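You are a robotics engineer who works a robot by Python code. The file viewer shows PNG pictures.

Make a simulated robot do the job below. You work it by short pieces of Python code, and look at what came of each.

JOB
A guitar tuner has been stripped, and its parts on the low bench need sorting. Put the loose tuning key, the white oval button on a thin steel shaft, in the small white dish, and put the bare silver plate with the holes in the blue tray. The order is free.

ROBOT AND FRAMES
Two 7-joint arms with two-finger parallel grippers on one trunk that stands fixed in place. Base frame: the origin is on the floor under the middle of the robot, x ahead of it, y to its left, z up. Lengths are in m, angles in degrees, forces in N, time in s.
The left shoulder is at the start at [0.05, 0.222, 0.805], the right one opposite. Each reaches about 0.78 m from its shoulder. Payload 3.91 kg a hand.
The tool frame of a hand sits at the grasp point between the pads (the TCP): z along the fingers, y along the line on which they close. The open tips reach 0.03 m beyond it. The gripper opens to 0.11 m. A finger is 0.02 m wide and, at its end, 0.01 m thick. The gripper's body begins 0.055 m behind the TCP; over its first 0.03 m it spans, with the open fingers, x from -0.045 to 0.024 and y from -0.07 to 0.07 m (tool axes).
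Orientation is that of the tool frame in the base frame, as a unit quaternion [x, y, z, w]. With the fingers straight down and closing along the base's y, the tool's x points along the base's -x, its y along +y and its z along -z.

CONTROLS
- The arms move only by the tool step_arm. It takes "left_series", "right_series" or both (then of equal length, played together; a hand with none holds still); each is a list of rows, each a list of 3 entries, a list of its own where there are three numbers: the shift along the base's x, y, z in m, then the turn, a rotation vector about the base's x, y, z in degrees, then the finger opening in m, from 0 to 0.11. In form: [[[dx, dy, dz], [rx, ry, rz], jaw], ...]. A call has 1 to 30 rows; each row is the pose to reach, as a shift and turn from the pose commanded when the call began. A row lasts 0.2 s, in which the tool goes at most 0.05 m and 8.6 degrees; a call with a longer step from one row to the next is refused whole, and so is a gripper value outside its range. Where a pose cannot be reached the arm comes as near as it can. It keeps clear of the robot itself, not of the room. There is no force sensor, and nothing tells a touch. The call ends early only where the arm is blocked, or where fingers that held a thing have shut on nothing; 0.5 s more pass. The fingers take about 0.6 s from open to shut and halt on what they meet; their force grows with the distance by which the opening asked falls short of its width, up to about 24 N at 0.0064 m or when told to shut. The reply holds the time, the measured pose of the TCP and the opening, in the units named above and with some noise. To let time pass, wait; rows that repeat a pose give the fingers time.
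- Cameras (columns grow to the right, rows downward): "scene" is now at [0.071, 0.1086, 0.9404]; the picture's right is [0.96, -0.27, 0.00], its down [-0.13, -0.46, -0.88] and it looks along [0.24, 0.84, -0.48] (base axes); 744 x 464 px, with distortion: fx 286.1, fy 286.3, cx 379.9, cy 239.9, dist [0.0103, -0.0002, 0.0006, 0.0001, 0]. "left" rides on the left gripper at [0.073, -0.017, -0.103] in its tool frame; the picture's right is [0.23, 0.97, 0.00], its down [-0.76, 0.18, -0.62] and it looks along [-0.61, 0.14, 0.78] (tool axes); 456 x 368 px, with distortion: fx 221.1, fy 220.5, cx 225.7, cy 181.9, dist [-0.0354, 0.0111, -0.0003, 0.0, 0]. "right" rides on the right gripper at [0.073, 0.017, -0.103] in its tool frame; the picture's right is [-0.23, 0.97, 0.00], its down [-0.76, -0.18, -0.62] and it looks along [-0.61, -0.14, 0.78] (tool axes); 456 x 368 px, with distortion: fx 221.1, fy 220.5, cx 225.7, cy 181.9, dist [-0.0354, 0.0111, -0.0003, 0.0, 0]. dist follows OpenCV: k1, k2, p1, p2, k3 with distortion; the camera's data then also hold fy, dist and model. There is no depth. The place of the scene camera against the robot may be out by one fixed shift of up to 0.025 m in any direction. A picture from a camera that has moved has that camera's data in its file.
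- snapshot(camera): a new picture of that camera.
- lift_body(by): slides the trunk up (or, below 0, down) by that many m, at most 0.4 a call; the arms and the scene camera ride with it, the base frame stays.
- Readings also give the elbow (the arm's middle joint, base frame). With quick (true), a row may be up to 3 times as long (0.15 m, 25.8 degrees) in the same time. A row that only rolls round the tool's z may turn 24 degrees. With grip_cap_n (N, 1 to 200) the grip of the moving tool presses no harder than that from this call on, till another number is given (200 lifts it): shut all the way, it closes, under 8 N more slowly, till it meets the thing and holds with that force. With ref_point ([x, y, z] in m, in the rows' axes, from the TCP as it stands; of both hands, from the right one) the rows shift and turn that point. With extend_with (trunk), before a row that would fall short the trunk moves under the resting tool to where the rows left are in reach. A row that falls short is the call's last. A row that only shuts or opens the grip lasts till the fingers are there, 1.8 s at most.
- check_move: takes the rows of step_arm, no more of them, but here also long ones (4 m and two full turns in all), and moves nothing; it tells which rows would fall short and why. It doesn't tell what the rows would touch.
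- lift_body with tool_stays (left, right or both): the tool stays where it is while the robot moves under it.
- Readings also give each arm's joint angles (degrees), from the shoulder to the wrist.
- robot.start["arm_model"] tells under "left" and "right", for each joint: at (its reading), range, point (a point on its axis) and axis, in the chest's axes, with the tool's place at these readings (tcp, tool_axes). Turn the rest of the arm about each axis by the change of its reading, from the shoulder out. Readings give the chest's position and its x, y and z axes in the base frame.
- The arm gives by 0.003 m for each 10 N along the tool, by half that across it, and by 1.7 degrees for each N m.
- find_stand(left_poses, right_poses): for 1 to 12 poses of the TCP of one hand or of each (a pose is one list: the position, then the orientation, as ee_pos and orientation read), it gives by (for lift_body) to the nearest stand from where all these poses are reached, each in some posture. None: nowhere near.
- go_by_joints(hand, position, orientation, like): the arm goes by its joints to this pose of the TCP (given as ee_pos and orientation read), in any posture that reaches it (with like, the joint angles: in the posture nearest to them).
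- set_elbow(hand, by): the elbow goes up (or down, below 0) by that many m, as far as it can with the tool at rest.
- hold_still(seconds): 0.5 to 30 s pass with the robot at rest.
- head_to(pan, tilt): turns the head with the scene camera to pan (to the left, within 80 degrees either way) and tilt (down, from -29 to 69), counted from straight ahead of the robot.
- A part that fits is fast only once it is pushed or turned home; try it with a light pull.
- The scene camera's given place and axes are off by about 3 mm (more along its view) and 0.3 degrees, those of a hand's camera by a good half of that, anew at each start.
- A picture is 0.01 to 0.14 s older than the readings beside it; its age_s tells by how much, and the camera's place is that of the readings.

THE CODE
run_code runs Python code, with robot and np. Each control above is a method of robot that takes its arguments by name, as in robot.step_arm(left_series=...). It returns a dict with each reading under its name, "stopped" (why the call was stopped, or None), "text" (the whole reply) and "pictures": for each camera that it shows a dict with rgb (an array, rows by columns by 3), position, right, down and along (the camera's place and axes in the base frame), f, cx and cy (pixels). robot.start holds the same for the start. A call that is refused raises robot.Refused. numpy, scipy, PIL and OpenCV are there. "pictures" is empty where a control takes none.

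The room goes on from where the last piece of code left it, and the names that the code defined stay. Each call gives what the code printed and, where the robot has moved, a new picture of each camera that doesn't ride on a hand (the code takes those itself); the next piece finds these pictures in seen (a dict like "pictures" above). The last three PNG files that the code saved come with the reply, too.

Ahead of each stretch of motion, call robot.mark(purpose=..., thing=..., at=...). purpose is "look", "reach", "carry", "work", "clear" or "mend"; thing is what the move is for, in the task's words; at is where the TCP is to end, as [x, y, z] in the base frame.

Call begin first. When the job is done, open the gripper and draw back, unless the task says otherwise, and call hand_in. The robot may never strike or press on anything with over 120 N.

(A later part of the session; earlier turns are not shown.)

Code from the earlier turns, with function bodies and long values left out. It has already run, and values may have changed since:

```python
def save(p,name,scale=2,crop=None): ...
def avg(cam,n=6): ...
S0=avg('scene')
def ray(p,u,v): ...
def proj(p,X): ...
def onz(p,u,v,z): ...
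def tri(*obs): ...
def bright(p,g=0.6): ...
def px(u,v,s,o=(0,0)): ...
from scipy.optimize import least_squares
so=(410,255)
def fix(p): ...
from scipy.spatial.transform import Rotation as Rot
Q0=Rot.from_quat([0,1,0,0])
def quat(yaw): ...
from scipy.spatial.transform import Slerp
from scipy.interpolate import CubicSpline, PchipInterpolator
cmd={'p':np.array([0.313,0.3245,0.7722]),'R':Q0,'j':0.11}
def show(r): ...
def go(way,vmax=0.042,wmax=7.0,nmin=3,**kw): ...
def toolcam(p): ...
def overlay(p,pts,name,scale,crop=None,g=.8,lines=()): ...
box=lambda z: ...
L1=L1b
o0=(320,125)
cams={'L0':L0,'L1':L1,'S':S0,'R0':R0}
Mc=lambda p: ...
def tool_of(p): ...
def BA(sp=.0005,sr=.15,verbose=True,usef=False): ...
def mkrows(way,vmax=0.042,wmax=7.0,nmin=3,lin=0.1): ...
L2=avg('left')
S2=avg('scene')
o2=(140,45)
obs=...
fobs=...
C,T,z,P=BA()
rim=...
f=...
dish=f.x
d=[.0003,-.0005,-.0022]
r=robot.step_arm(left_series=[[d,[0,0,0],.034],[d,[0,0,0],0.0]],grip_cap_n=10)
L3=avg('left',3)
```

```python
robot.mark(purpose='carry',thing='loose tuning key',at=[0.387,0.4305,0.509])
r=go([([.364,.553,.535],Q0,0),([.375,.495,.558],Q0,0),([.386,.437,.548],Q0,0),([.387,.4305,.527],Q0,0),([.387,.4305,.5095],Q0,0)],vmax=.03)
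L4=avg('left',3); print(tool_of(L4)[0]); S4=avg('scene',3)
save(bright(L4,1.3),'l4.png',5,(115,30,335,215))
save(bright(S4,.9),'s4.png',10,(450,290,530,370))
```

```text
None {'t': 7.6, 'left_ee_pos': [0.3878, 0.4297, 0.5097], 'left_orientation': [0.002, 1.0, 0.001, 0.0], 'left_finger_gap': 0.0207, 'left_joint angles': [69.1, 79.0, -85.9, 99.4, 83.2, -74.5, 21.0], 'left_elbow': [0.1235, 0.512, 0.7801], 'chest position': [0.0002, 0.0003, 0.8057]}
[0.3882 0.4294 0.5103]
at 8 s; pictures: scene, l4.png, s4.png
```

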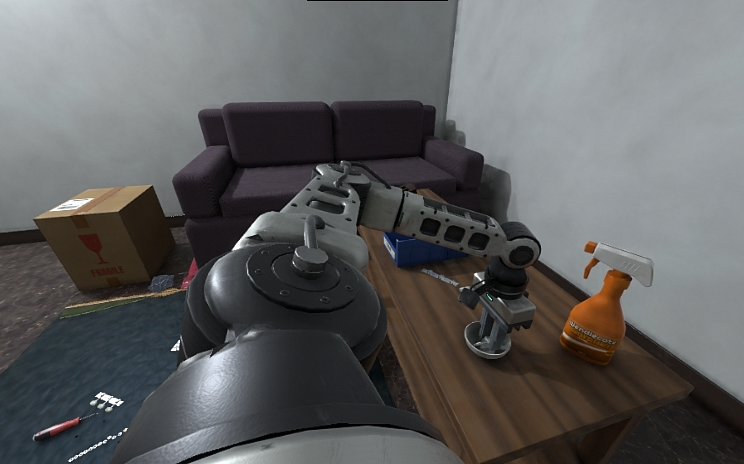

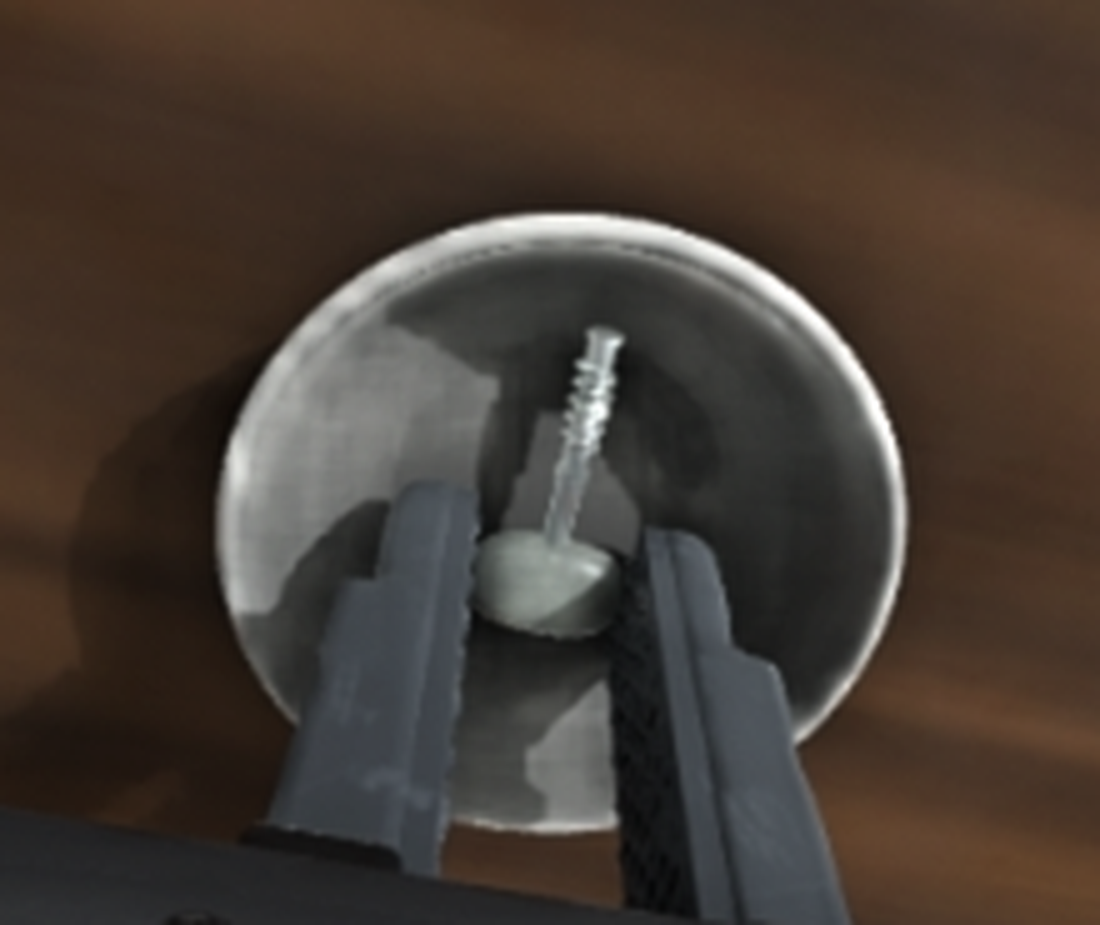

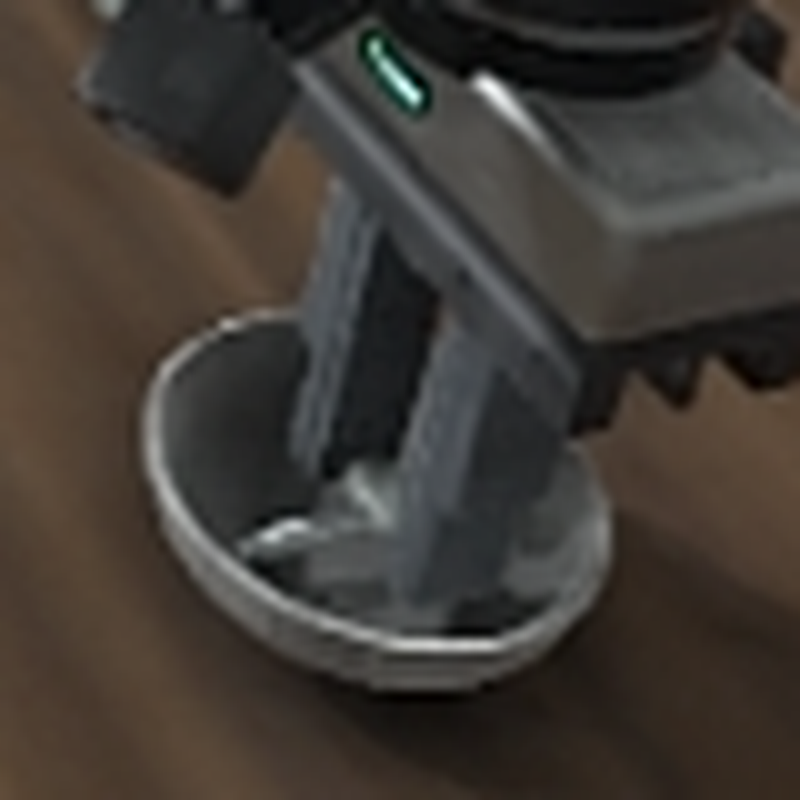

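```python
ot=(372,200)
print('bottom',[onz(C['L1'],*px(u,v,3),z) for u,v in [(1320,315),(1020,678)]],[onz(C['L2'],*px(u,v,3),z) for u,v in [(1366,495),(1150,708)]])
for zz in [.54,.545,.55,.555,.56]:
    print(zz,[onz(C['L1'],*px(u,v,3),zz)[:2] for u,v in [(1222,797),(1366,696)]],onz(C['L2'],*px(1358,1005,3),zz)[:2],[onz(C['L0'],*px(u,v,8,(350,105)),zz)[:2] for u,v in [(845,352),(247,957),(662,1030),(846,890)]])
    print('   S',[onz(C['S'],*px(u,v,10,ot),zz)[:2] for u,v in [(255,408),(1018,308),(783,115),(110,198)]])
print('S bottom',[onz(C['S'],*px(u,v,10,ot),z)[:2] for u,v in [(255,675),(962,562),(115,450)]])
for zz in [.5,.505,.51,.515]:
    print(zz,[onz(C['S'],*px(u,v,10,ot),zz)[:2] for u,v in [(243,500),(120,320)]])
# gripper geometry
t0,Rt0=T['L0']
def bx(x0,x1,y,zz): return [t0+Rt0@[a,b,zz] for a,b in [(x0,-y),(x1,-y),(x1,y),(x0,y),(x0,-y)]]
Sx=dict(C['S']); Sx['rgb']=S0['rgb']
overlay(Sx,[],'s0.png',5,(470,70,690,320),lines=[bx(-.024,.024,.056,-.055),bx(-.024,.024,.056,-.095)])
```

```text
bottom [array([0.3098, 0.7404, 0.465 ]), array([0.4782, 0.7409, 0.465 ])] [array([0.3419, 0.7394, 0.465 ]), array([0.431 , 0.7421, 0.465 ])]
0.54 [array([0.4452, 0.7645]), array([0.3898, 0.7662])] [0.4647 0.7912] [array([0.3361, 0.7539]), array([0.5454, 0.7559]), array([0.5473, 0.9092]), array([0.4817, 0.9104])]
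   S [array([0.3107, 0.7643]), array([0.5494, 0.7607]), array([0.552 , 0.9109]), array([0.3112, 0.9087])]
0.545 [array([0.4385, 0.7549]), array([0.3855, 0.7565])] [0.4507 0.7715] [array([0.3346, 0.7472]), array([0.5409, 0.7493]), array([0.5427, 0.9002]), array([0.4782, 0.9014])]
   S [array([0.3076, 0.7558]), array([0.5432, 0.7523]), array([0.5458, 0.9005]), array([0.3081, 0.8983])]
0.55 [array([0.4318, 0.7453]), array([0.3812, 0.7469])] [0.4367 0.7517] [array([0.3332, 0.7406]), array([0.5364, 0.7426]), array([0.5382, 0.8913]), array([0.4746, 0.8924])]
   S [array([0.3046, 0.7473]), array([0.537 , 0.7438]), array([0.5396, 0.8901]), array([0.305, 0.888])]
0.555 [array([0.4252, 0.7357]), array([0.3769, 0.7372])] [0.4227 0.732 ] [array([0.3318, 0.734 ]), array([0.5318, 0.7359]), array([0.5336, 0.8823]), array([0.471 , 0.8835])]
   S [array([0.3015, 0.7388]), array([0.5309, 0.7354]), array([0.5334, 0.8797]), array([0.3019, 0.8776])]
0.56 [array([0.4185, 0.7261]), array([0.3725, 0.7275])] [0.4087 0.7122] [array([0.3304, 0.7273]), array([0.5273, 0.7293]), array([0.5291, 0.8734]), array([0.4674, 0.8745])]
   S [array([0.2984, 0.7303]), array([0.5247, 0.7269]), array([0.5272, 0.8693]), array([0.2988, 0.8673])]
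S bottom [array([0.3059, 0.7433]), array([0.5322, 0.7423]), array([0.3042, 0.8775])]
0.5 [array([0.3141, 0.781 ]), array([0.3123, 0.9002])]
0.505 [array([0.3112, 0.7731]), array([0.3095, 0.8909])]
0.51 [array([0.3084, 0.7652]), array([0.3067, 0.8816])]
0.515 [array([0.3056, 0.7573]), array([0.3039, 0.8723])]
at 8 s; pictures: s0.png
```

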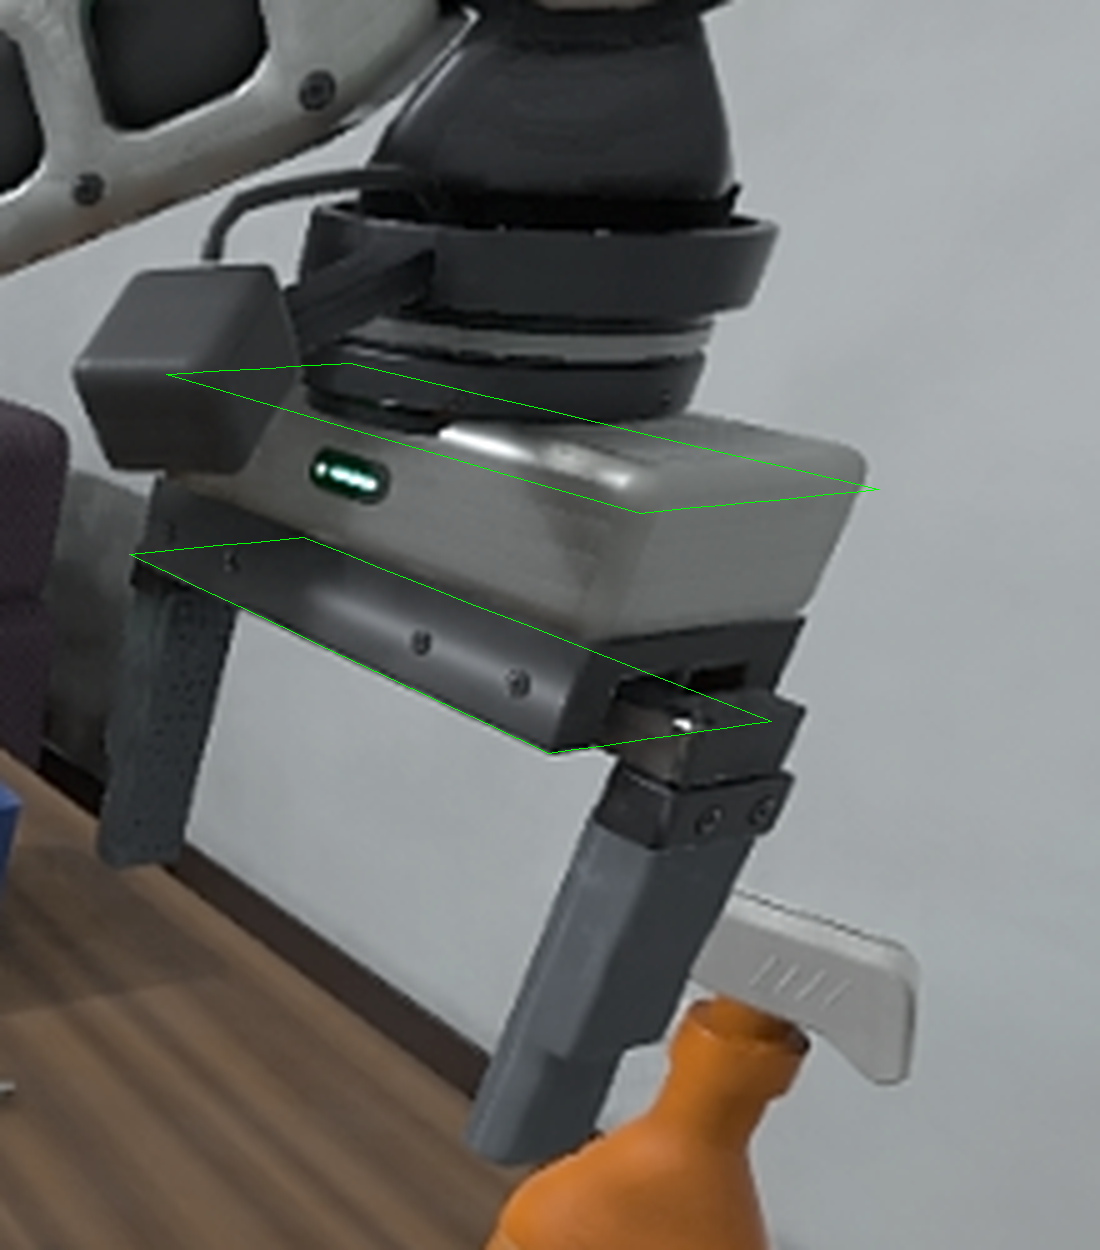

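```python
from scipy.optimize import minimize
ZB=0.465; FL=0.469
walls=[([.302,.737,ZB],[.533,.743,.554]),([.302,.876,ZB],[.533,.883,.554]),([.301,.737,ZB],[.309,.883,.517]),([.522,.737,ZB],[.533,.883,.554])]
def boxpts(lo,hi,st=.005):
    ax=[np.linspace(a,b,max(2,int(np.ceil((b-a)/st))+1)) for a,b in zip(lo,hi)]
    G=np.stack(np.meshgrid(*ax,indexing='ij'),-1).reshape(-1,3)
    return G[(np.isclose(G,lo)|np.isclose(G,hi)).any(1)]
def cyl(r,z0,z1): return np.array([[r*np.cos(a),r*np.sin(a),zz] for a in np.linspace(0,2*np.pi,36,endpoint=False) for zz in np.arange(z0,z1,.006)])
def grip(j):
    h=j/2
    return np.concatenate([boxpts([-.025,-.057,-.1],[.025,.057,-.055]),boxpts([-.045,-.025,-.1],[-.025,.025,-.065]),cyl(.04,-.2,-.1),boxpts([.055,-.037,-.135],[.097,.003,-.09]),
      boxpts([-.01,h,.01],[.01,h+.01,.03]),boxpts([-.01,-h-.01,.01],[.01,-h,.03]),boxpts([-.012,h,-.055],[.012,h+.016,.01]),boxpts([-.012,-h-.016,-.055],[.012,-h,.01])])
def sd(X):
    out=[]
    for lo,hi in walls:
        lo=np.array(lo);hi=np.array(hi);q=np.abs(X-(lo+hi)/2)-(hi-lo)/2
        out.append((np.linalg.norm(np.maximum(q,0),axis=1)+np.minimum(q.max(1),0)).min())
    return np.array(out)
pc=(P['pf']+P['pn'])/2; pa=P['s4']-P['s2']; pa[2]=0; pa/=np.linalg.norm(pa); pb=np.cross([0,0,1],pa); pc[2]=ZB
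yaw0=np.degrees(np.arctan2(pa[1],pa[0]))-180; print(pc,pa,yaw0)
def grasp(s,g,flip=False):
    Rg=Rot.from_rotvec(-pb*g,degrees=True)*Rot.from_euler('z',yaw0+(180 if flip else 0),degrees=True)*Q0
    tip=pc+s*pa+[0,0,.001+.01*abs(np.sin(np.radians(g)))]
    t=tip-Rg.apply([0,0,.03])
    cor=np.array([pc+a*.055*pa+b*.008*pb for a in(-1,1) for b in(-1,1)])
    return t,Rg,Rg.inv().apply(cor-t)
G=grip(.026)
def reach(t,R,dz=0): return np.linalg.norm(t-R.apply([0,0,.19])-[.0502,.2225,.8057+dz])
def opt(s,g,Rmax=.575,dz=-.04,cl=.007,flip=False,yaws=(-150,-110,-70,-30,10)):
    t,Rg,cor=grasp(s,g,flip); out=[]
    pose=lambda x:(x[:3]/100,Rot.from_rotvec([x[3]*10,x[4]*10,0],degrees=True)*Rot.from_euler('z',x[5]*10,degrees=True)*Q0)
    def obj(x):
        t,R=pose(x); c=R.apply(cor)+t; return 100*(.6*c[:,2].mean()+.4*c[:,2].max()-FL)
    def con(x):
        t,R=pose(x); c=R.apply(cor)+t; X=R.apply(G)+t
        return 100*np.r_[sd(X)-cl,X[:,2].min()-FL-.002,c[:,2]-FL-.001,c[:,0]-.309-cl,c[:,1]-.743-cl,.876-cl-c[:,1],Rmax-reach(t,R,dz)]
    for y in yaws:
        f=minimize(obj,[37,80,55,2,-2,y/10],constraints={'type':'ineq','fun':con},method='SLSQP',options={'maxiter':60})
        if con(f.x).min()>-.05:
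            t2,R2=pose(f.x); c=R2.apply(cor)+t2
            out.append((round(f.fun,2),(f.x*[.01,.01,.01,10,10,10]).round(3),((c[:,2]-FL)*1000).round()))
    out.sort(key=lambda a:a[0]); print('s',s,'g',g,'reach at grasp',round(reach(t,Rg,0),3),round(reach(t,Rg,dz),3),'clear',sd(Rg.apply(grip(.04))+t).min().round(3))
    for o in out[:3]: print('    ',*o)
    return out
import time; t_=time.time()
for s,g in [(-.006,0),(-.006,15),(-.006,25),(-.041,0),(-.041,20)]: opt(s,g)
print(time.time()-t_)
```

```text
[0.3995 0.6682 0.465 ] [-0.558   0.8299  0.    ] -56.084769656628396
s -0.006 g 0 reach at grasp 0.577 0.57 clear 0.021
     2.75 [  0.347   0.788   0.516  16.963 -13.194 -91.566] [ 6.  2. 38. 35.]
     2.93 [   0.348    0.787    0.517   17.729  -11.095 -108.688] [ 3.  2. 41. 40.]
     3.0 [  0.346   0.792   0.522  18.768 -11.684  58.097] [42. 42.  1.  1.]
s -0.006 g 15 reach at grasp 0.564 0.557 clear 0.04
     2.56 [  0.347   0.787   0.525  19.817  -6.004 -61.998] [27. 23. 27. 23.]
     2.56 [  0.347   0.787   0.525  19.817  -6.004 -61.998] [27. 23. 27. 23.]
     3.82 [  0.363   0.791   0.53   20.43  -12.333  -1.001] [54. 49.  7.  1.]
s -0.006 g 25 reach at grasp 0.561 0.552 clear 0.05
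     1.59 [  0.346   0.792   0.516  21.037  -7.298 -92.124] [18. 17. 12. 10.]
     1.69 [   0.348    0.789    0.518   17.183  -13.088 -117.257] [19. 18. 12. 11.]
     1.69 [   0.348    0.788    0.518   16.899  -13.623 -118.163] [19. 18. 12. 11.]
s -0.041 g 0 reach at grasp 0.568 0.561 clear 0.038
     2.88 [   0.331    0.794    0.525   21.549   -2.142 -185.677] [25. 31. 25. 31.]
     3.4 [  0.395   0.791   0.536  21.541 -21.759   2.812] [48. 43.  6.  1.]
     3.46 [  0.346   0.779   0.531   5.788 -35.752 -59.044] [44. 36. 20. 12.]
s -0.041 g 20 reach at grasp 0.557 0.549 clear 0.076
     1.52 [  0.345   0.769   0.519  10.86  -12.085 -91.172] [21. 18.  5.  1.]
     1.52 [  0.345   0.769   0.519  10.86  -12.085 -91.172] [21. 18.  5.  1.]
     2.18 [   0.341    0.793    0.523   17.447  -12.457 -147.559] [20. 22. 20. 22.]
3.2053215503692627
at 8 s; pictures: none, as the robot has not moved
```

```python
def PR(x): return np.array(x[:3]),Rot.from_rotvec([x[3],x[4],0],degrees=True)*Rot.from_euler('z',x[5],degrees=True)*Q0
def row(t,R,j): return [(np.array(t)-cmd['p']).tolist(),(R*cmd['R'].inv()).as_rotvec(degrees=True).tolist(),j]
for Rmax,dz in [(.575,-.04),(.58,-.04),(.585,-.045),(.582,0)]:
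  for s,g in [(-.004,12),(-.004,18)]:
    o=opt(s,g,Rmax,dz,yaws=(-120,-105,-95,-85,-75))
    tg,Rg,cor=grasp(s,g); t2,R2=PR(o[0][1])
    print(Rmax,dz,robot.check_move(left_series=[row(tg+[0,0,.05],Rg,0),row(tg,Rg,0),row(tg+[0,0,.12],Rg,0),row(t2+[0,0,.1],R2,0),row(t2,R2,0)])['text'])
```

```text
s -0.004 g 12 reach at grasp 0.566 0.559 clear 0.035
     2.03 [  0.346   0.791   0.516  19.055 -10.362 -89.906] [12.  9. 25. 22.]
     2.03 [  0.346   0.791   0.516  19.046 -10.381 -89.888] [12.  9. 25. 22.]
     2.03 [  0.346   0.791   0.516  19.055 -10.361 -89.906] [12.  9. 25. 22.]
0.575 -0.04 every row is in reach
s -0.004 g 18 reach at grasp 0.563 0.555 clear 0.043
     1.68 [  0.346   0.791   0.516  19.577  -9.584 -90.095] [15. 13. 19. 16.]
     1.69 [  0.346   0.791   0.516  19.899  -8.961 -91.029] [15. 12. 19. 17.]
     1.83 [   0.347    0.791    0.517   20.325   -8.391 -100.454] [14. 13. 21. 19.]
0.575 -0.04 every row is in reach
s -0.004 g 12 reach at grasp 0.566 0.559 clear 0.035
     1.77 [  0.346   0.791   0.514  18.925  -7.138 -90.35 ] [ 9.  7. 22. 20.]
     1.78 [  0.346   0.791   0.514  18.922  -7.144 -90.344] [ 9.  7. 22. 20.]
     1.78 [  0.346   0.791   0.514  18.929  -7.13  -90.365] [ 9.  7. 22. 20.]
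0.58 -0.04 every row is in reach
s -0.004 g 18 reach at grasp 0.563 0.555 clear 0.043
     1.43 [  0.346   0.791   0.514  19.319  -6.637 -90.138] [13. 11. 16. 14.]
     1.43 [  0.346   0.791   0.514  19.321  -6.635 -90.143] [13. 11. 16. 14.]
     1.44 [  0.346   0.791   0.515  19.351  -6.665 -90.183] [13. 11. 16. 14.]
0.58 -0.04 every row is in reach
s -0.004 g 12 reach at grasp 0.566 0.558 clear 0.035
     1.52 [  0.346   0.791   0.513  18.3    -4.585 -89.298] [ 7.  6. 19. 18.]
     1.52 [  0.346   0.791   0.513  18.3    -4.584 -89.299] [ 7.  6. 19. 18.]
     1.52 [  0.346   0.791   0.512  18.369  -4.454 -89.467] [ 7.  6. 19. 18.]
0.585 -0.045 left hand would fall short: row 5 (row 5: the arm is stretched; short by 0.02 m and 0.0 degrees; no clear posture reaches the last pose from here; it does with the tool turned by [30.0, 0.0, 2.0] degrees about the base axes; with extend_with the robot looks for a place from which the rows are in reach)
s -0.004 g 18 reach at grasp 0.563 0.554 clear 0.043
     1.18 [  0.345   0.791   0.513  18.731  -4.016 -89.321] [11. 10. 13. 11.]
     1.18 [  0.345   0.791   0.513  18.731  -4.015 -89.322] [11. 10. 13. 11.]
     1.18 [  0.345   0.791   0.513  18.731  -4.017 -89.321] [11. 10. 13. 11.]
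0.585 -0.045 left hand would fall short: row 5 (row 5: the arm is stretched; short by 0.017 m and 0.0 degrees; no clear posture reaches the last pose from here; it does with the tool turned by [30.0, 0.0, 2.0] degrees about the base axes; with extend_with the robot looks for a place from which the rows are in reach)
s -0.004 g 12 reach at grasp 0.566 0.566 clear 0.035
     2.0 [  0.346   0.791   0.516  19.049  -9.954 -89.998] [11.  9. 25. 22.]
     2.0 [  0.346   0.791   0.516  19.035  -9.985 -89.965] [11.  9. 25. 22.]
     2.0 [  0.346   0.791   0.516  19.042  -9.971 -89.982] [11.  9. 25. 22.]
0.582 0 every row is in reach
s -0.004 g 18 reach at grasp 0.563 0.563 clear 0.043
     1.65 [  0.346   0.791   0.516  19.618  -9.102 -90.3  ] [15. 12. 18. 16.]
     1.65 [  0.346   0.791   0.516  19.622  -9.095 -90.311] [15. 12. 18. 16.]
     1.65 [  0.346   0.791   0.516  19.619  -9.099 -90.303] [15. 12. 18. 16.]
0.582 0 every row is in reach
at 8 s; pictures: scene
```

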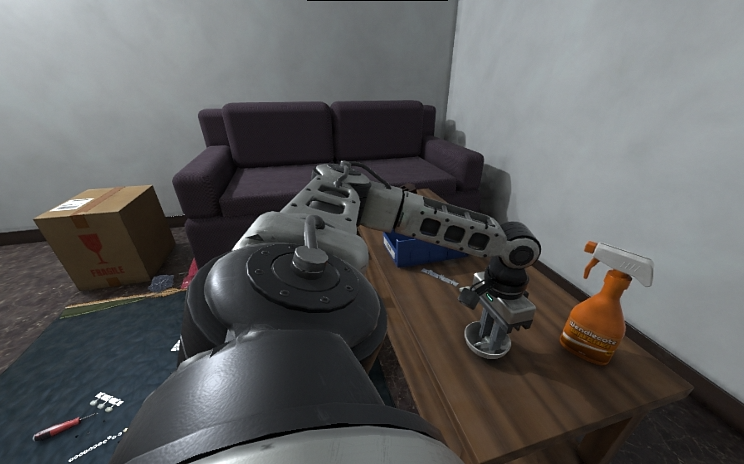

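```python
robot.mark(purpose='carry',thing='loose tuning key',at=[0.386,0.431,0.505])
d=[-.001,.0007,-.0045]
r=robot.step_arm(left_series=[[d,[0,0,0],0.0]]); cmd['p']=cmd['p']+d; show(r)
robot.mark(purpose='clear',thing='loose tuning key',at=[0.386,0.431,0.505])
r=robot.step_arm(left_series=[[[0,0,0],[0,0,0],0.027]]); cmd['j']=.027; show(r)
L5=avg('left',2); save(bright(L5,1.2),'l5.png',4,(115,30,335,215))
tg,Rg,cor=grasp(-.004,15)
pre=tg-Rg.apply([0,0,.03])
sl=Slerp([0,1],Rot.concatenate([Q0,Rg]))
way=[([.386,.433,.54],sl(.03),.029),([.394,.53,.565],sl(.5),.036),(pre,Rg,.04)]
rows=mkrows(way); print(len(rows),robot.check_move(left_series=rows)['text'])
if r['left_finger_gap']>.024:
    robot.mark(purpose='reach',thing='bare silver plate',at=tg.round(4).tolist())
    r=go(way)
    L6=avg('left'); S6=avg('scene'); print(tool_of(L6)[0],pre)
    save(bright(L6,.85),'l6.png',3); save(bright(S6,.9),'s6.png',7,(375,205,530,370))
```

```text
None {'t': 8.1, 'left_ee_pos': [0.3868, 0.431, 0.5042], 'left_orientation': [0.002, 1.0, 0.001, 0.0], 'left_finger_gap': 0.0207, 'left_joint angles': [68.4, 78.9, -86.1, 98.9, 83.0, -73.6, 20.7], 'left_elbow': [0.122, 0.5094, 0.7763], 'chest position': [0.0002, 0.0003, 0.8057]}
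None {'t': 8.7, 'left_ee_pos': [0.3867, 0.431, 0.5042], 'left_orientation': [0.002, 1.0, 0.001, 0.0], 'left_finger_gap': 0.0268, 'left_joint angles': [68.4, 78.9, -86.2, 98.9, 83.0, -73.6, 20.7], 'left_elbow': [0.122, 0.5094, 0.7763], 'chest position': [0.0002, 0.0003, 0.8057]}
13 every row is in reach
None {'t': 11.8, 'left_ee_pos': [0.4107, 0.652, 0.526], 'left_orientation': [0.467, 0.874, 0.062, -0.115], 'left_finger_gap': 0.04, 'left_joint angles': [74.8, 65.9, -87.2, 44.2, 78.9, -81.3, -75.7], 'left_elbow': [0.1839, 0.4848, 0.7678], 'chest position': [0.0002, 0.0003, 0.8055]}
[0.4105 0.6504 0.5261] [0.4104 0.652  0.5265]
at 12 s; pictures: scene, l5.png, l6.png, s6.png
```

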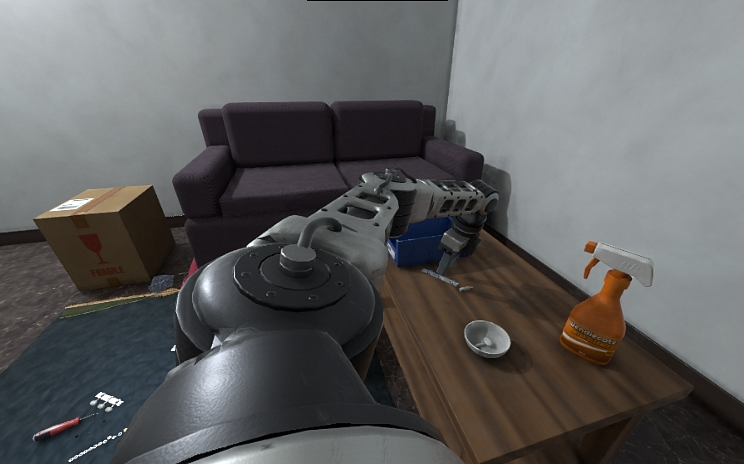

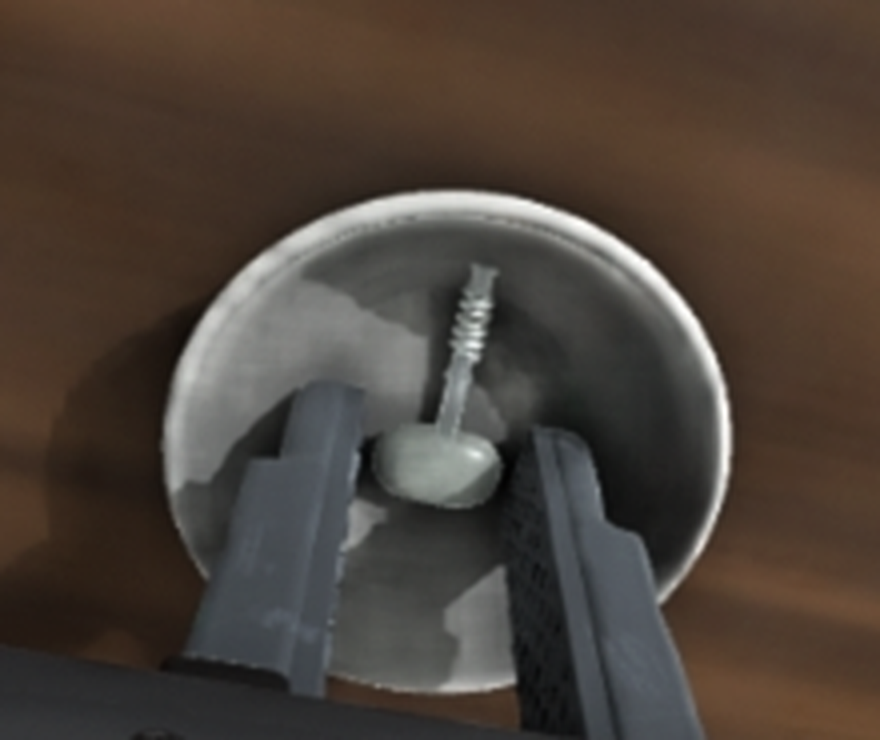

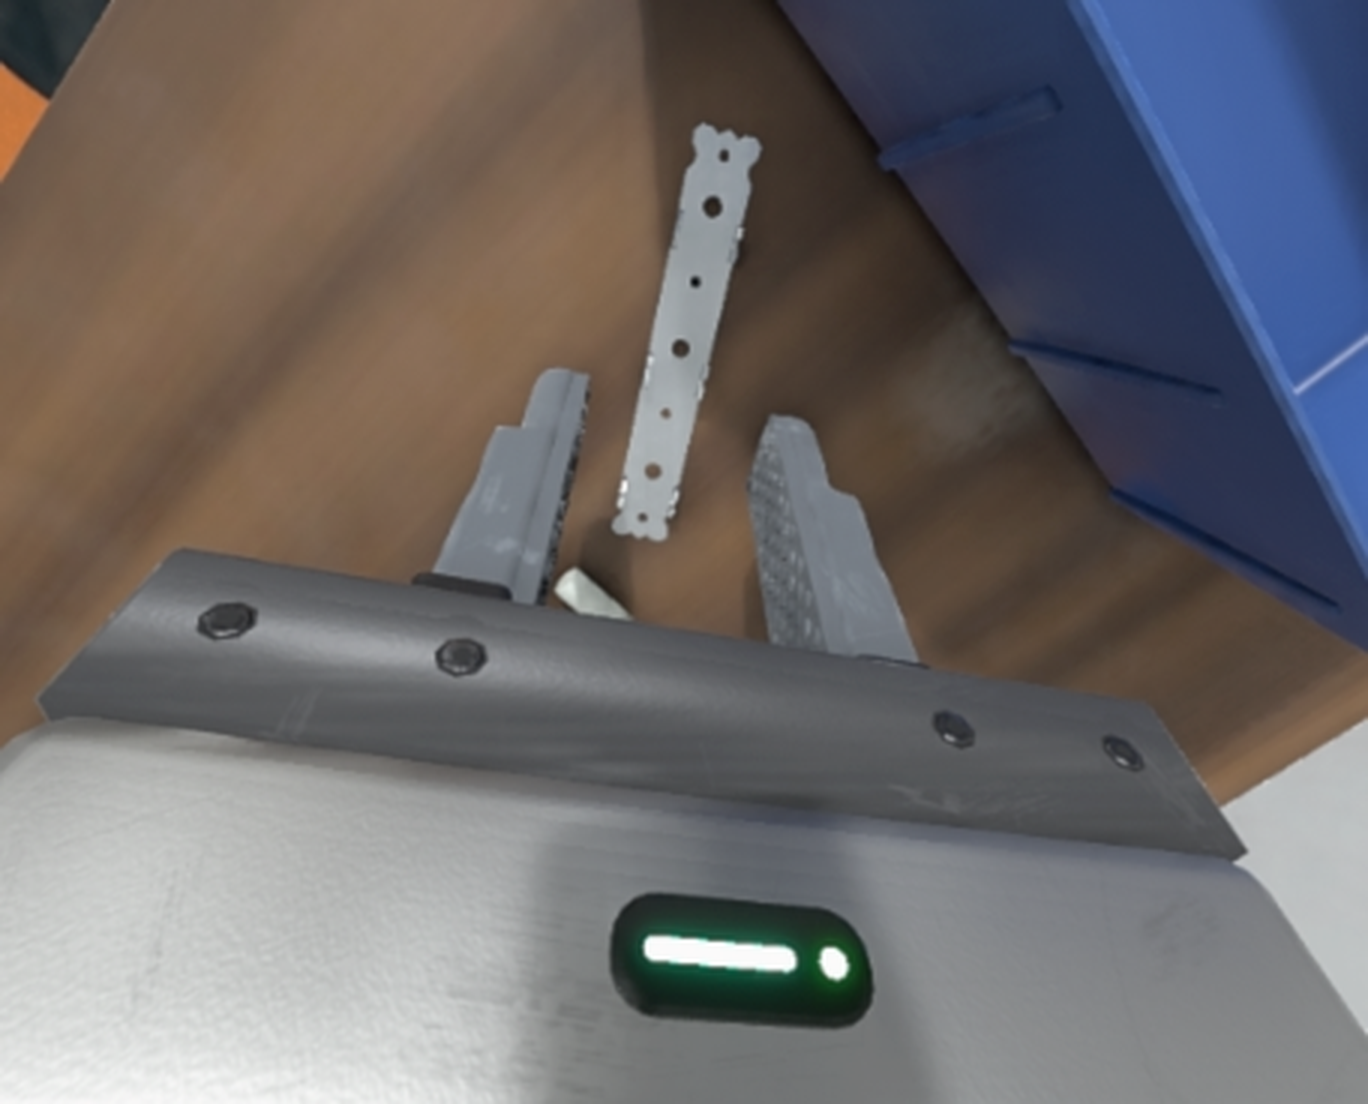

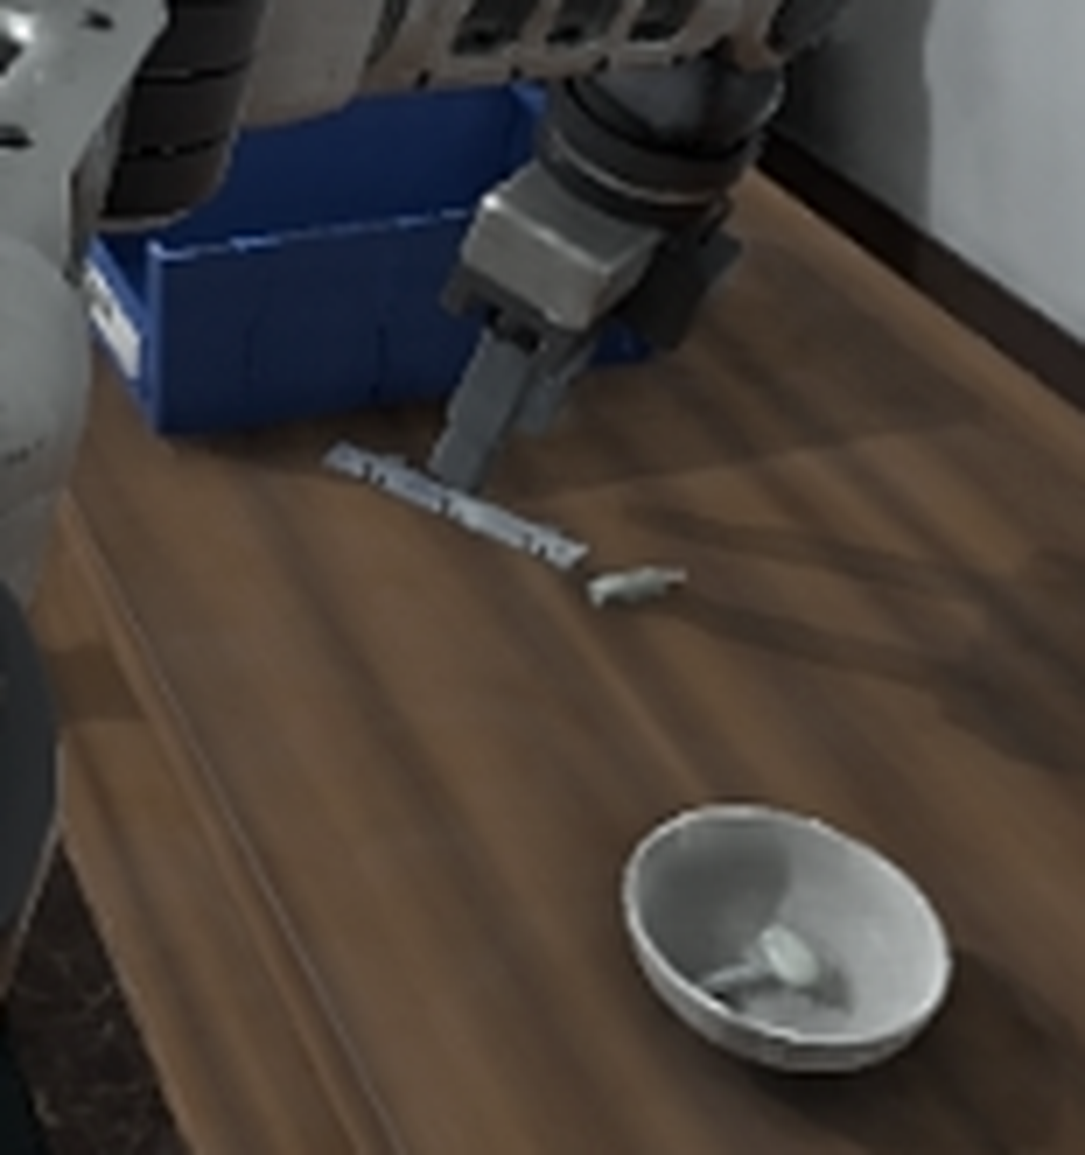

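```python
cams['L6']=L6
obs+=[('L6','s4',px(724,155,3),.3),('L6','h3',px(712,206,3),.3),('L6','s3',px(695,282,3),.3),('L6','h2',px(680.5,348,3),.3),('L6','s2',px(665.5,413,3),.3),('L6','h1',px(652.5,471,3),.3),('L6','s1',px(642,517,3),.3),
('L0','h1',px(567,451,16,o0),.3),('L0','s1',px(453,485,16,o0),.4),('L6','pf',px(729,131,3),.5),('L6','pn',px(638,537,3),.5)]
C,T,z,P=BA()
print('ears',[onz(C['L6'],*px(u,v,3),z+.005) for u,v in [(649,372),(704,381)]])
t6,Rt6=T['L6']
Sx=dict(C['S']); Sx['rgb']=S6['rgb']
def bx(x0,x1,y0,y1,zz): return [t6+Rt6@[a,b,zz] for a,b in [(x0,y0),(x1,y0),(x1,y1),(x0,y1),(x0,y0)]]
overlay(Sx,[],'s6.png',14,(420,200,500,285),g=.55,lines=[bx(-.024,.024,-.056,.056,-.055),bx(-.045,-.024,-.025,.025,-.065),bx(-.045,-.024,-.025,.025,-.1)])
Lx=dict(C['L2'])
pc=P['h2']-.002*pa
overlay(Lx,[P['h2']+s*pa+b*pb+[0,0,h] for s in(-.012,-.003) for b in(-.0075,.0075) for h in(0,.006)],'l2.png',12,(300,170,410,230))
print('top edge',[onz(C['L6'],*px(u,v,3),.553) for u,v in [(1066,0),(1366,645),(1088,0),(1294,393)]],'bottom',[onz(C['L6'],*px(u,v,3),z) for u,v in [(778,0),(1112,490)]])
```

```text
z 0.4647156901063882 +- 0.000779292646120416 cost 54.36901139311432 109 mount [-0.001  -0.0001 -0.0017 -0.1357 -0.0447 -0.0602 -0.    ]
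L0 [ 0.      0.0002 -0.      0.1931 -0.004   0.0459] [0.3131 0.3247 0.7722]
L1 [-0.0003 -0.0002 -0.0007 -0.137   0.0649 -0.0684] [0.3605 0.5547 0.5537]
S [ 0.0007 -0.0019 -0.0131 -0.4488  0.017  -0.0606] None
R0 [ 0.0002  0.0007  0.0005  0.0945 -0.0489  0.0433] None
L2 [ 0.      0.      0.0003  0.12   -0.0042 -0.0361] [0.3624 0.5606 0.4985]
L6 [ 0.0002 -0.      0.0004  0.0001 -0.016   0.0659] [0.4106 0.6504 0.5265]
button [0.3633 0.56   0.4687]
corner [0.2594 0.2613 0.4647]
h1 [0.4173 0.6409 0.4657]
h2 [0.3982 0.6698 0.4657]
h3 [0.3789 0.6986 0.4657]
pf [0.3697 0.7124 0.4658]
pn [0.4288 0.6236 0.4657]
ra [0.4218 0.5994 0.4698]
rb [0.4584 0.5996 0.4698]
s1 [0.4252 0.6289 0.4657]
s2 [0.408  0.6549 0.4657]
s3 [0.3888 0.6837 0.4657]
s4 [0.3726 0.7081 0.4656]
shaft [0.3295 0.5599 0.4674]
tb [0.5325 0.745  0.4647]
tt [0.524  0.7264 0.5608]
ears [array([0.3963, 0.6599, 0.4697]), array([0.408 , 0.6686, 0.4697])]
top edge [array([0.3887, 0.7336, 0.553 ]), array([0.5106, 0.7283, 0.553 ]), array([0.3905, 0.7356, 0.553 ]), array([0.4547, 0.7359, 0.553 ])] bottom [array([0.3582, 0.7376, 0.4647]), array([0.5195, 0.7363, 0.4647])]
at 12 s; pictures: s6.png, l2.png
```

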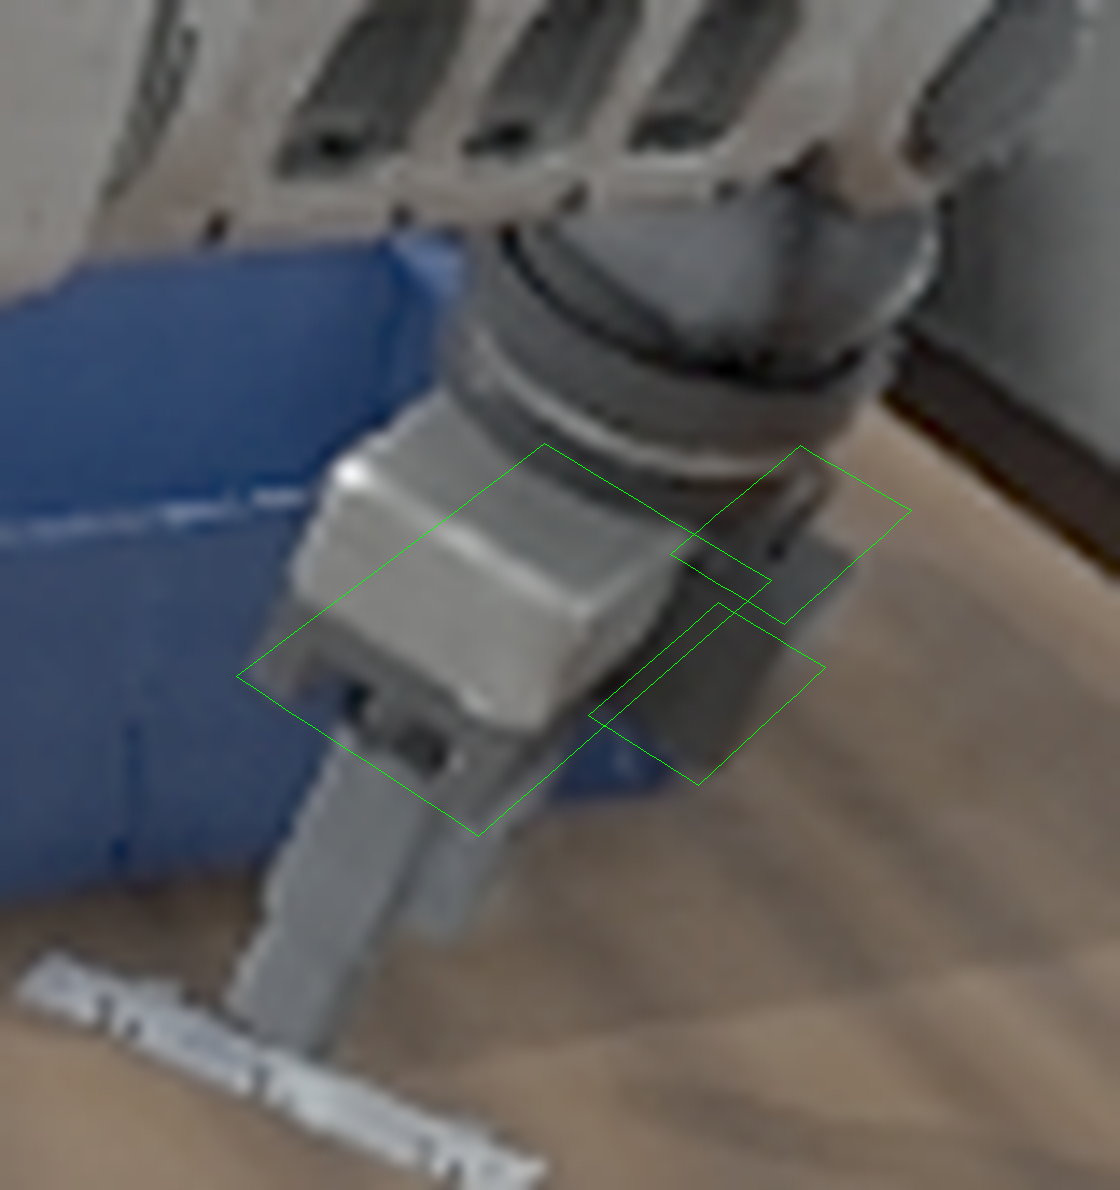

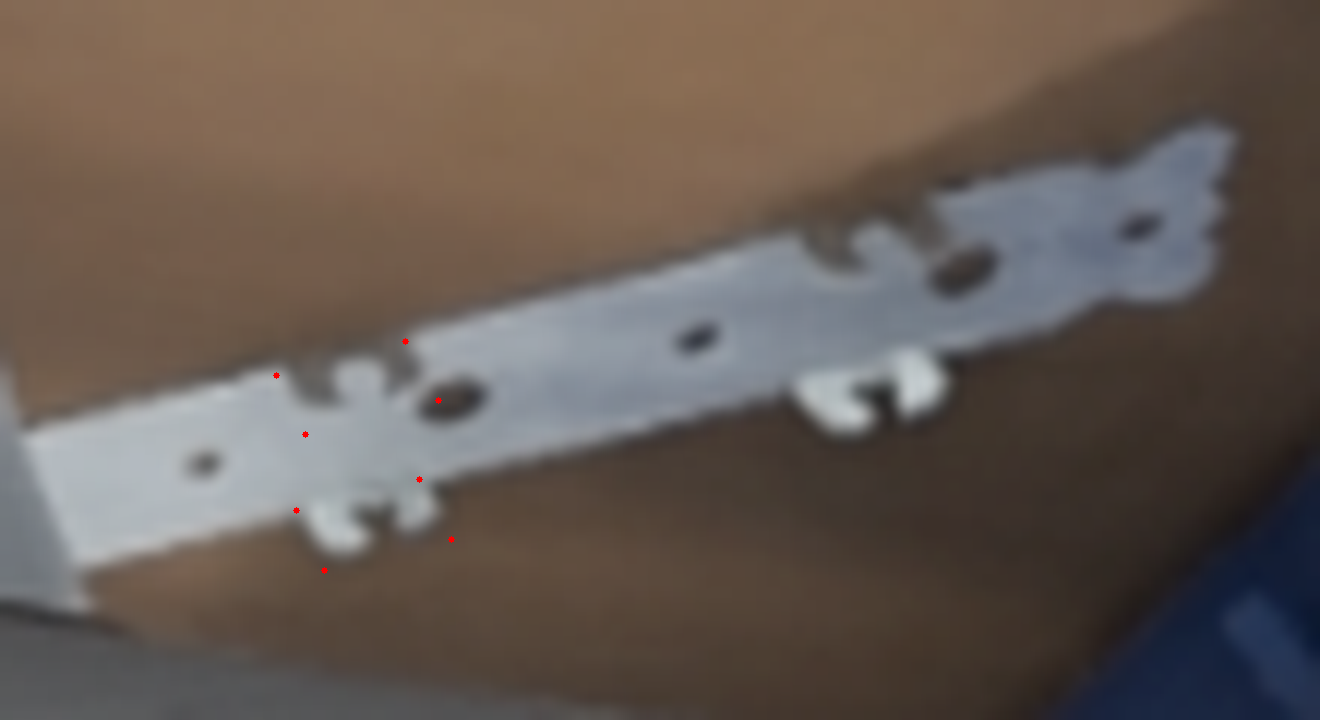

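```python
ZB=0.4647
pc=P['h2']-.002*pa; pc[2]=ZB
tg,Rg,cor=grasp(-.0028,15); tg=tg-[0,0,.0003]
print(tg)
robot.mark(purpose='reach',thing='bare silver plate',at=tg.round(4).tolist())
r=go([(tg,Rg,.032)],nmin=5)
L7=avg('left',4); print(tool_of(L7)[0])
save(bright(L7,.8),'l7.png',7,(140,45,310,215))
```

```text
[0.4052 0.6594 0.497 ]
None {'t': 13.2, 'left_ee_pos': [0.4064, 0.6583, 0.4965], 'left_orientation': [0.466, 0.875, 0.061, -0.116], 'left_finger_gap': 0.0316, 'left_joint angles': [70.4, 63.7, -86.6, 39.1, 80.5, -77.1, -77.9], 'left_elbow': [0.1944, 0.4773, 0.7562], 'chest position': [0.0002, 0.0003, 0.8055]}
[0.4067 0.6588 0.4962]
at 13 s; pictures: scene, l7.png
```

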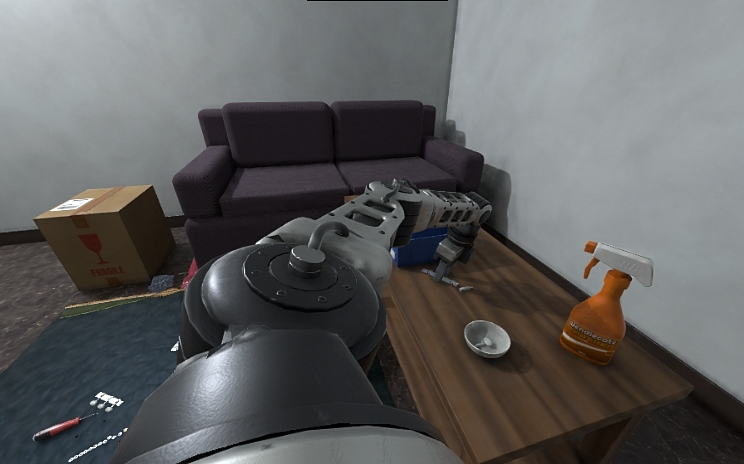

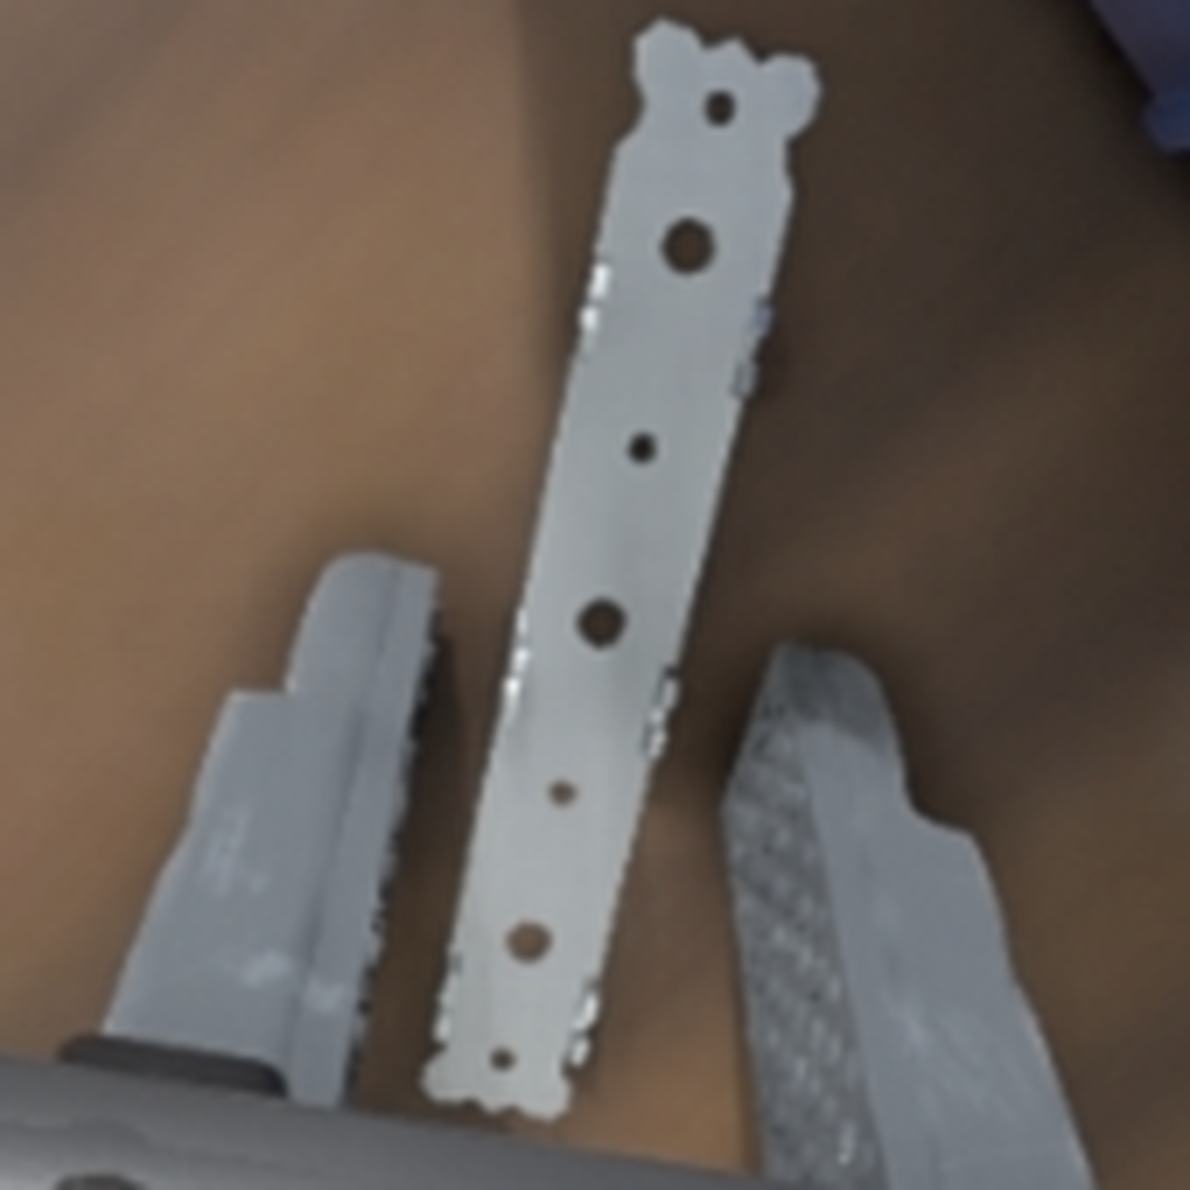

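```python
cams['L7']=L7; o7=(140,45)
for n,(u,v) in dict(s4=(720,107),h3=(688,246),s3=(642,448),h2=(601,622),s2=(563,793),h1=(529,942),s1=(502,1058)).items(): obs.append(('L7',n,px(u,v,7,o7),.25))
fobs+=[('L7','L7',[.01,-.0158,.03],px(437,571,7,o7),.8),('L7','L7',[.01,.0158,.03],px(780,645,7,o7),.8),('L7','L7',[-.01,.0158,.03],px(723,805,7,o7),.8)]
C,T,z,P=BA(verbose=False)
t7,Rt7=T['L7']
low=[t7+Rt7@[x,y,.03] for x in(-.01,.01) for y in(-.016,.016)]
for l in low: print(((l-P['h2'])@pa*1000).round(1),((l-P['h2'])@pb*1000).round(1),round((l[2]-z)*1000,1))
if low[0][2]-z<.0012:
    r=robot.step_arm(left_series=[[[0,0,0],[0,0,0],0.0]],grip_cap_n=14); cmd['j']=0; show(r)
    L8=avg('left',3); save(bright(L8,.8),'l8.png',6,(140,35,310,215))
```

```text
z 0.46396320635417315 +- 0.0007132199400135998 cost 68.42390439668324 129 mount [-0.001   0.     -0.0017 -0.1177 -0.0408 -0.0559  0.    ]
-16.4 15.9 1.2
-16.4 -16.1 1.3
2.9 15.9 6.4
2.9 -16.1 6.4
at 13 s; pictures: none, as the robot has not moved
```

```python
d=(.0015*pa+[0,0,-.001]).tolist()
robot.mark(purpose='reach',thing='bare silver plate',at=(cmd['p']+d).round(4).tolist())
r=robot.step_arm(left_series=[[d,[0,0,0],.026],[d,[0,0,0],0.0]],grip_cap_n=14); cmd['j']=0; cmd['p']=cmd['p']+d; show(r)
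L8=avg('left',3); save(bright(L8,.8),'l8.png',6,(140,35,310,215)); print(tool_of(L8)[0])
```

```text
None {'t': 14.5, 'left_ee_pos': [0.4054, 0.6601, 0.4965], 'left_orientation': [0.467, 0.875, 0.062, -0.112], 'left_finger_gap': 0.0157, 'left_joint angles': [70.2, 64.1, -86.3, 39.6, 80.6, -76.8, -78.0], 'left_elbow': [0.1917, 0.4802, 0.7548], 'chest position': [0.0001, 0.0001, 0.8055]}
[0.4061 0.6587 0.4969]
at 15 s; pictures: scene, l8.png
```

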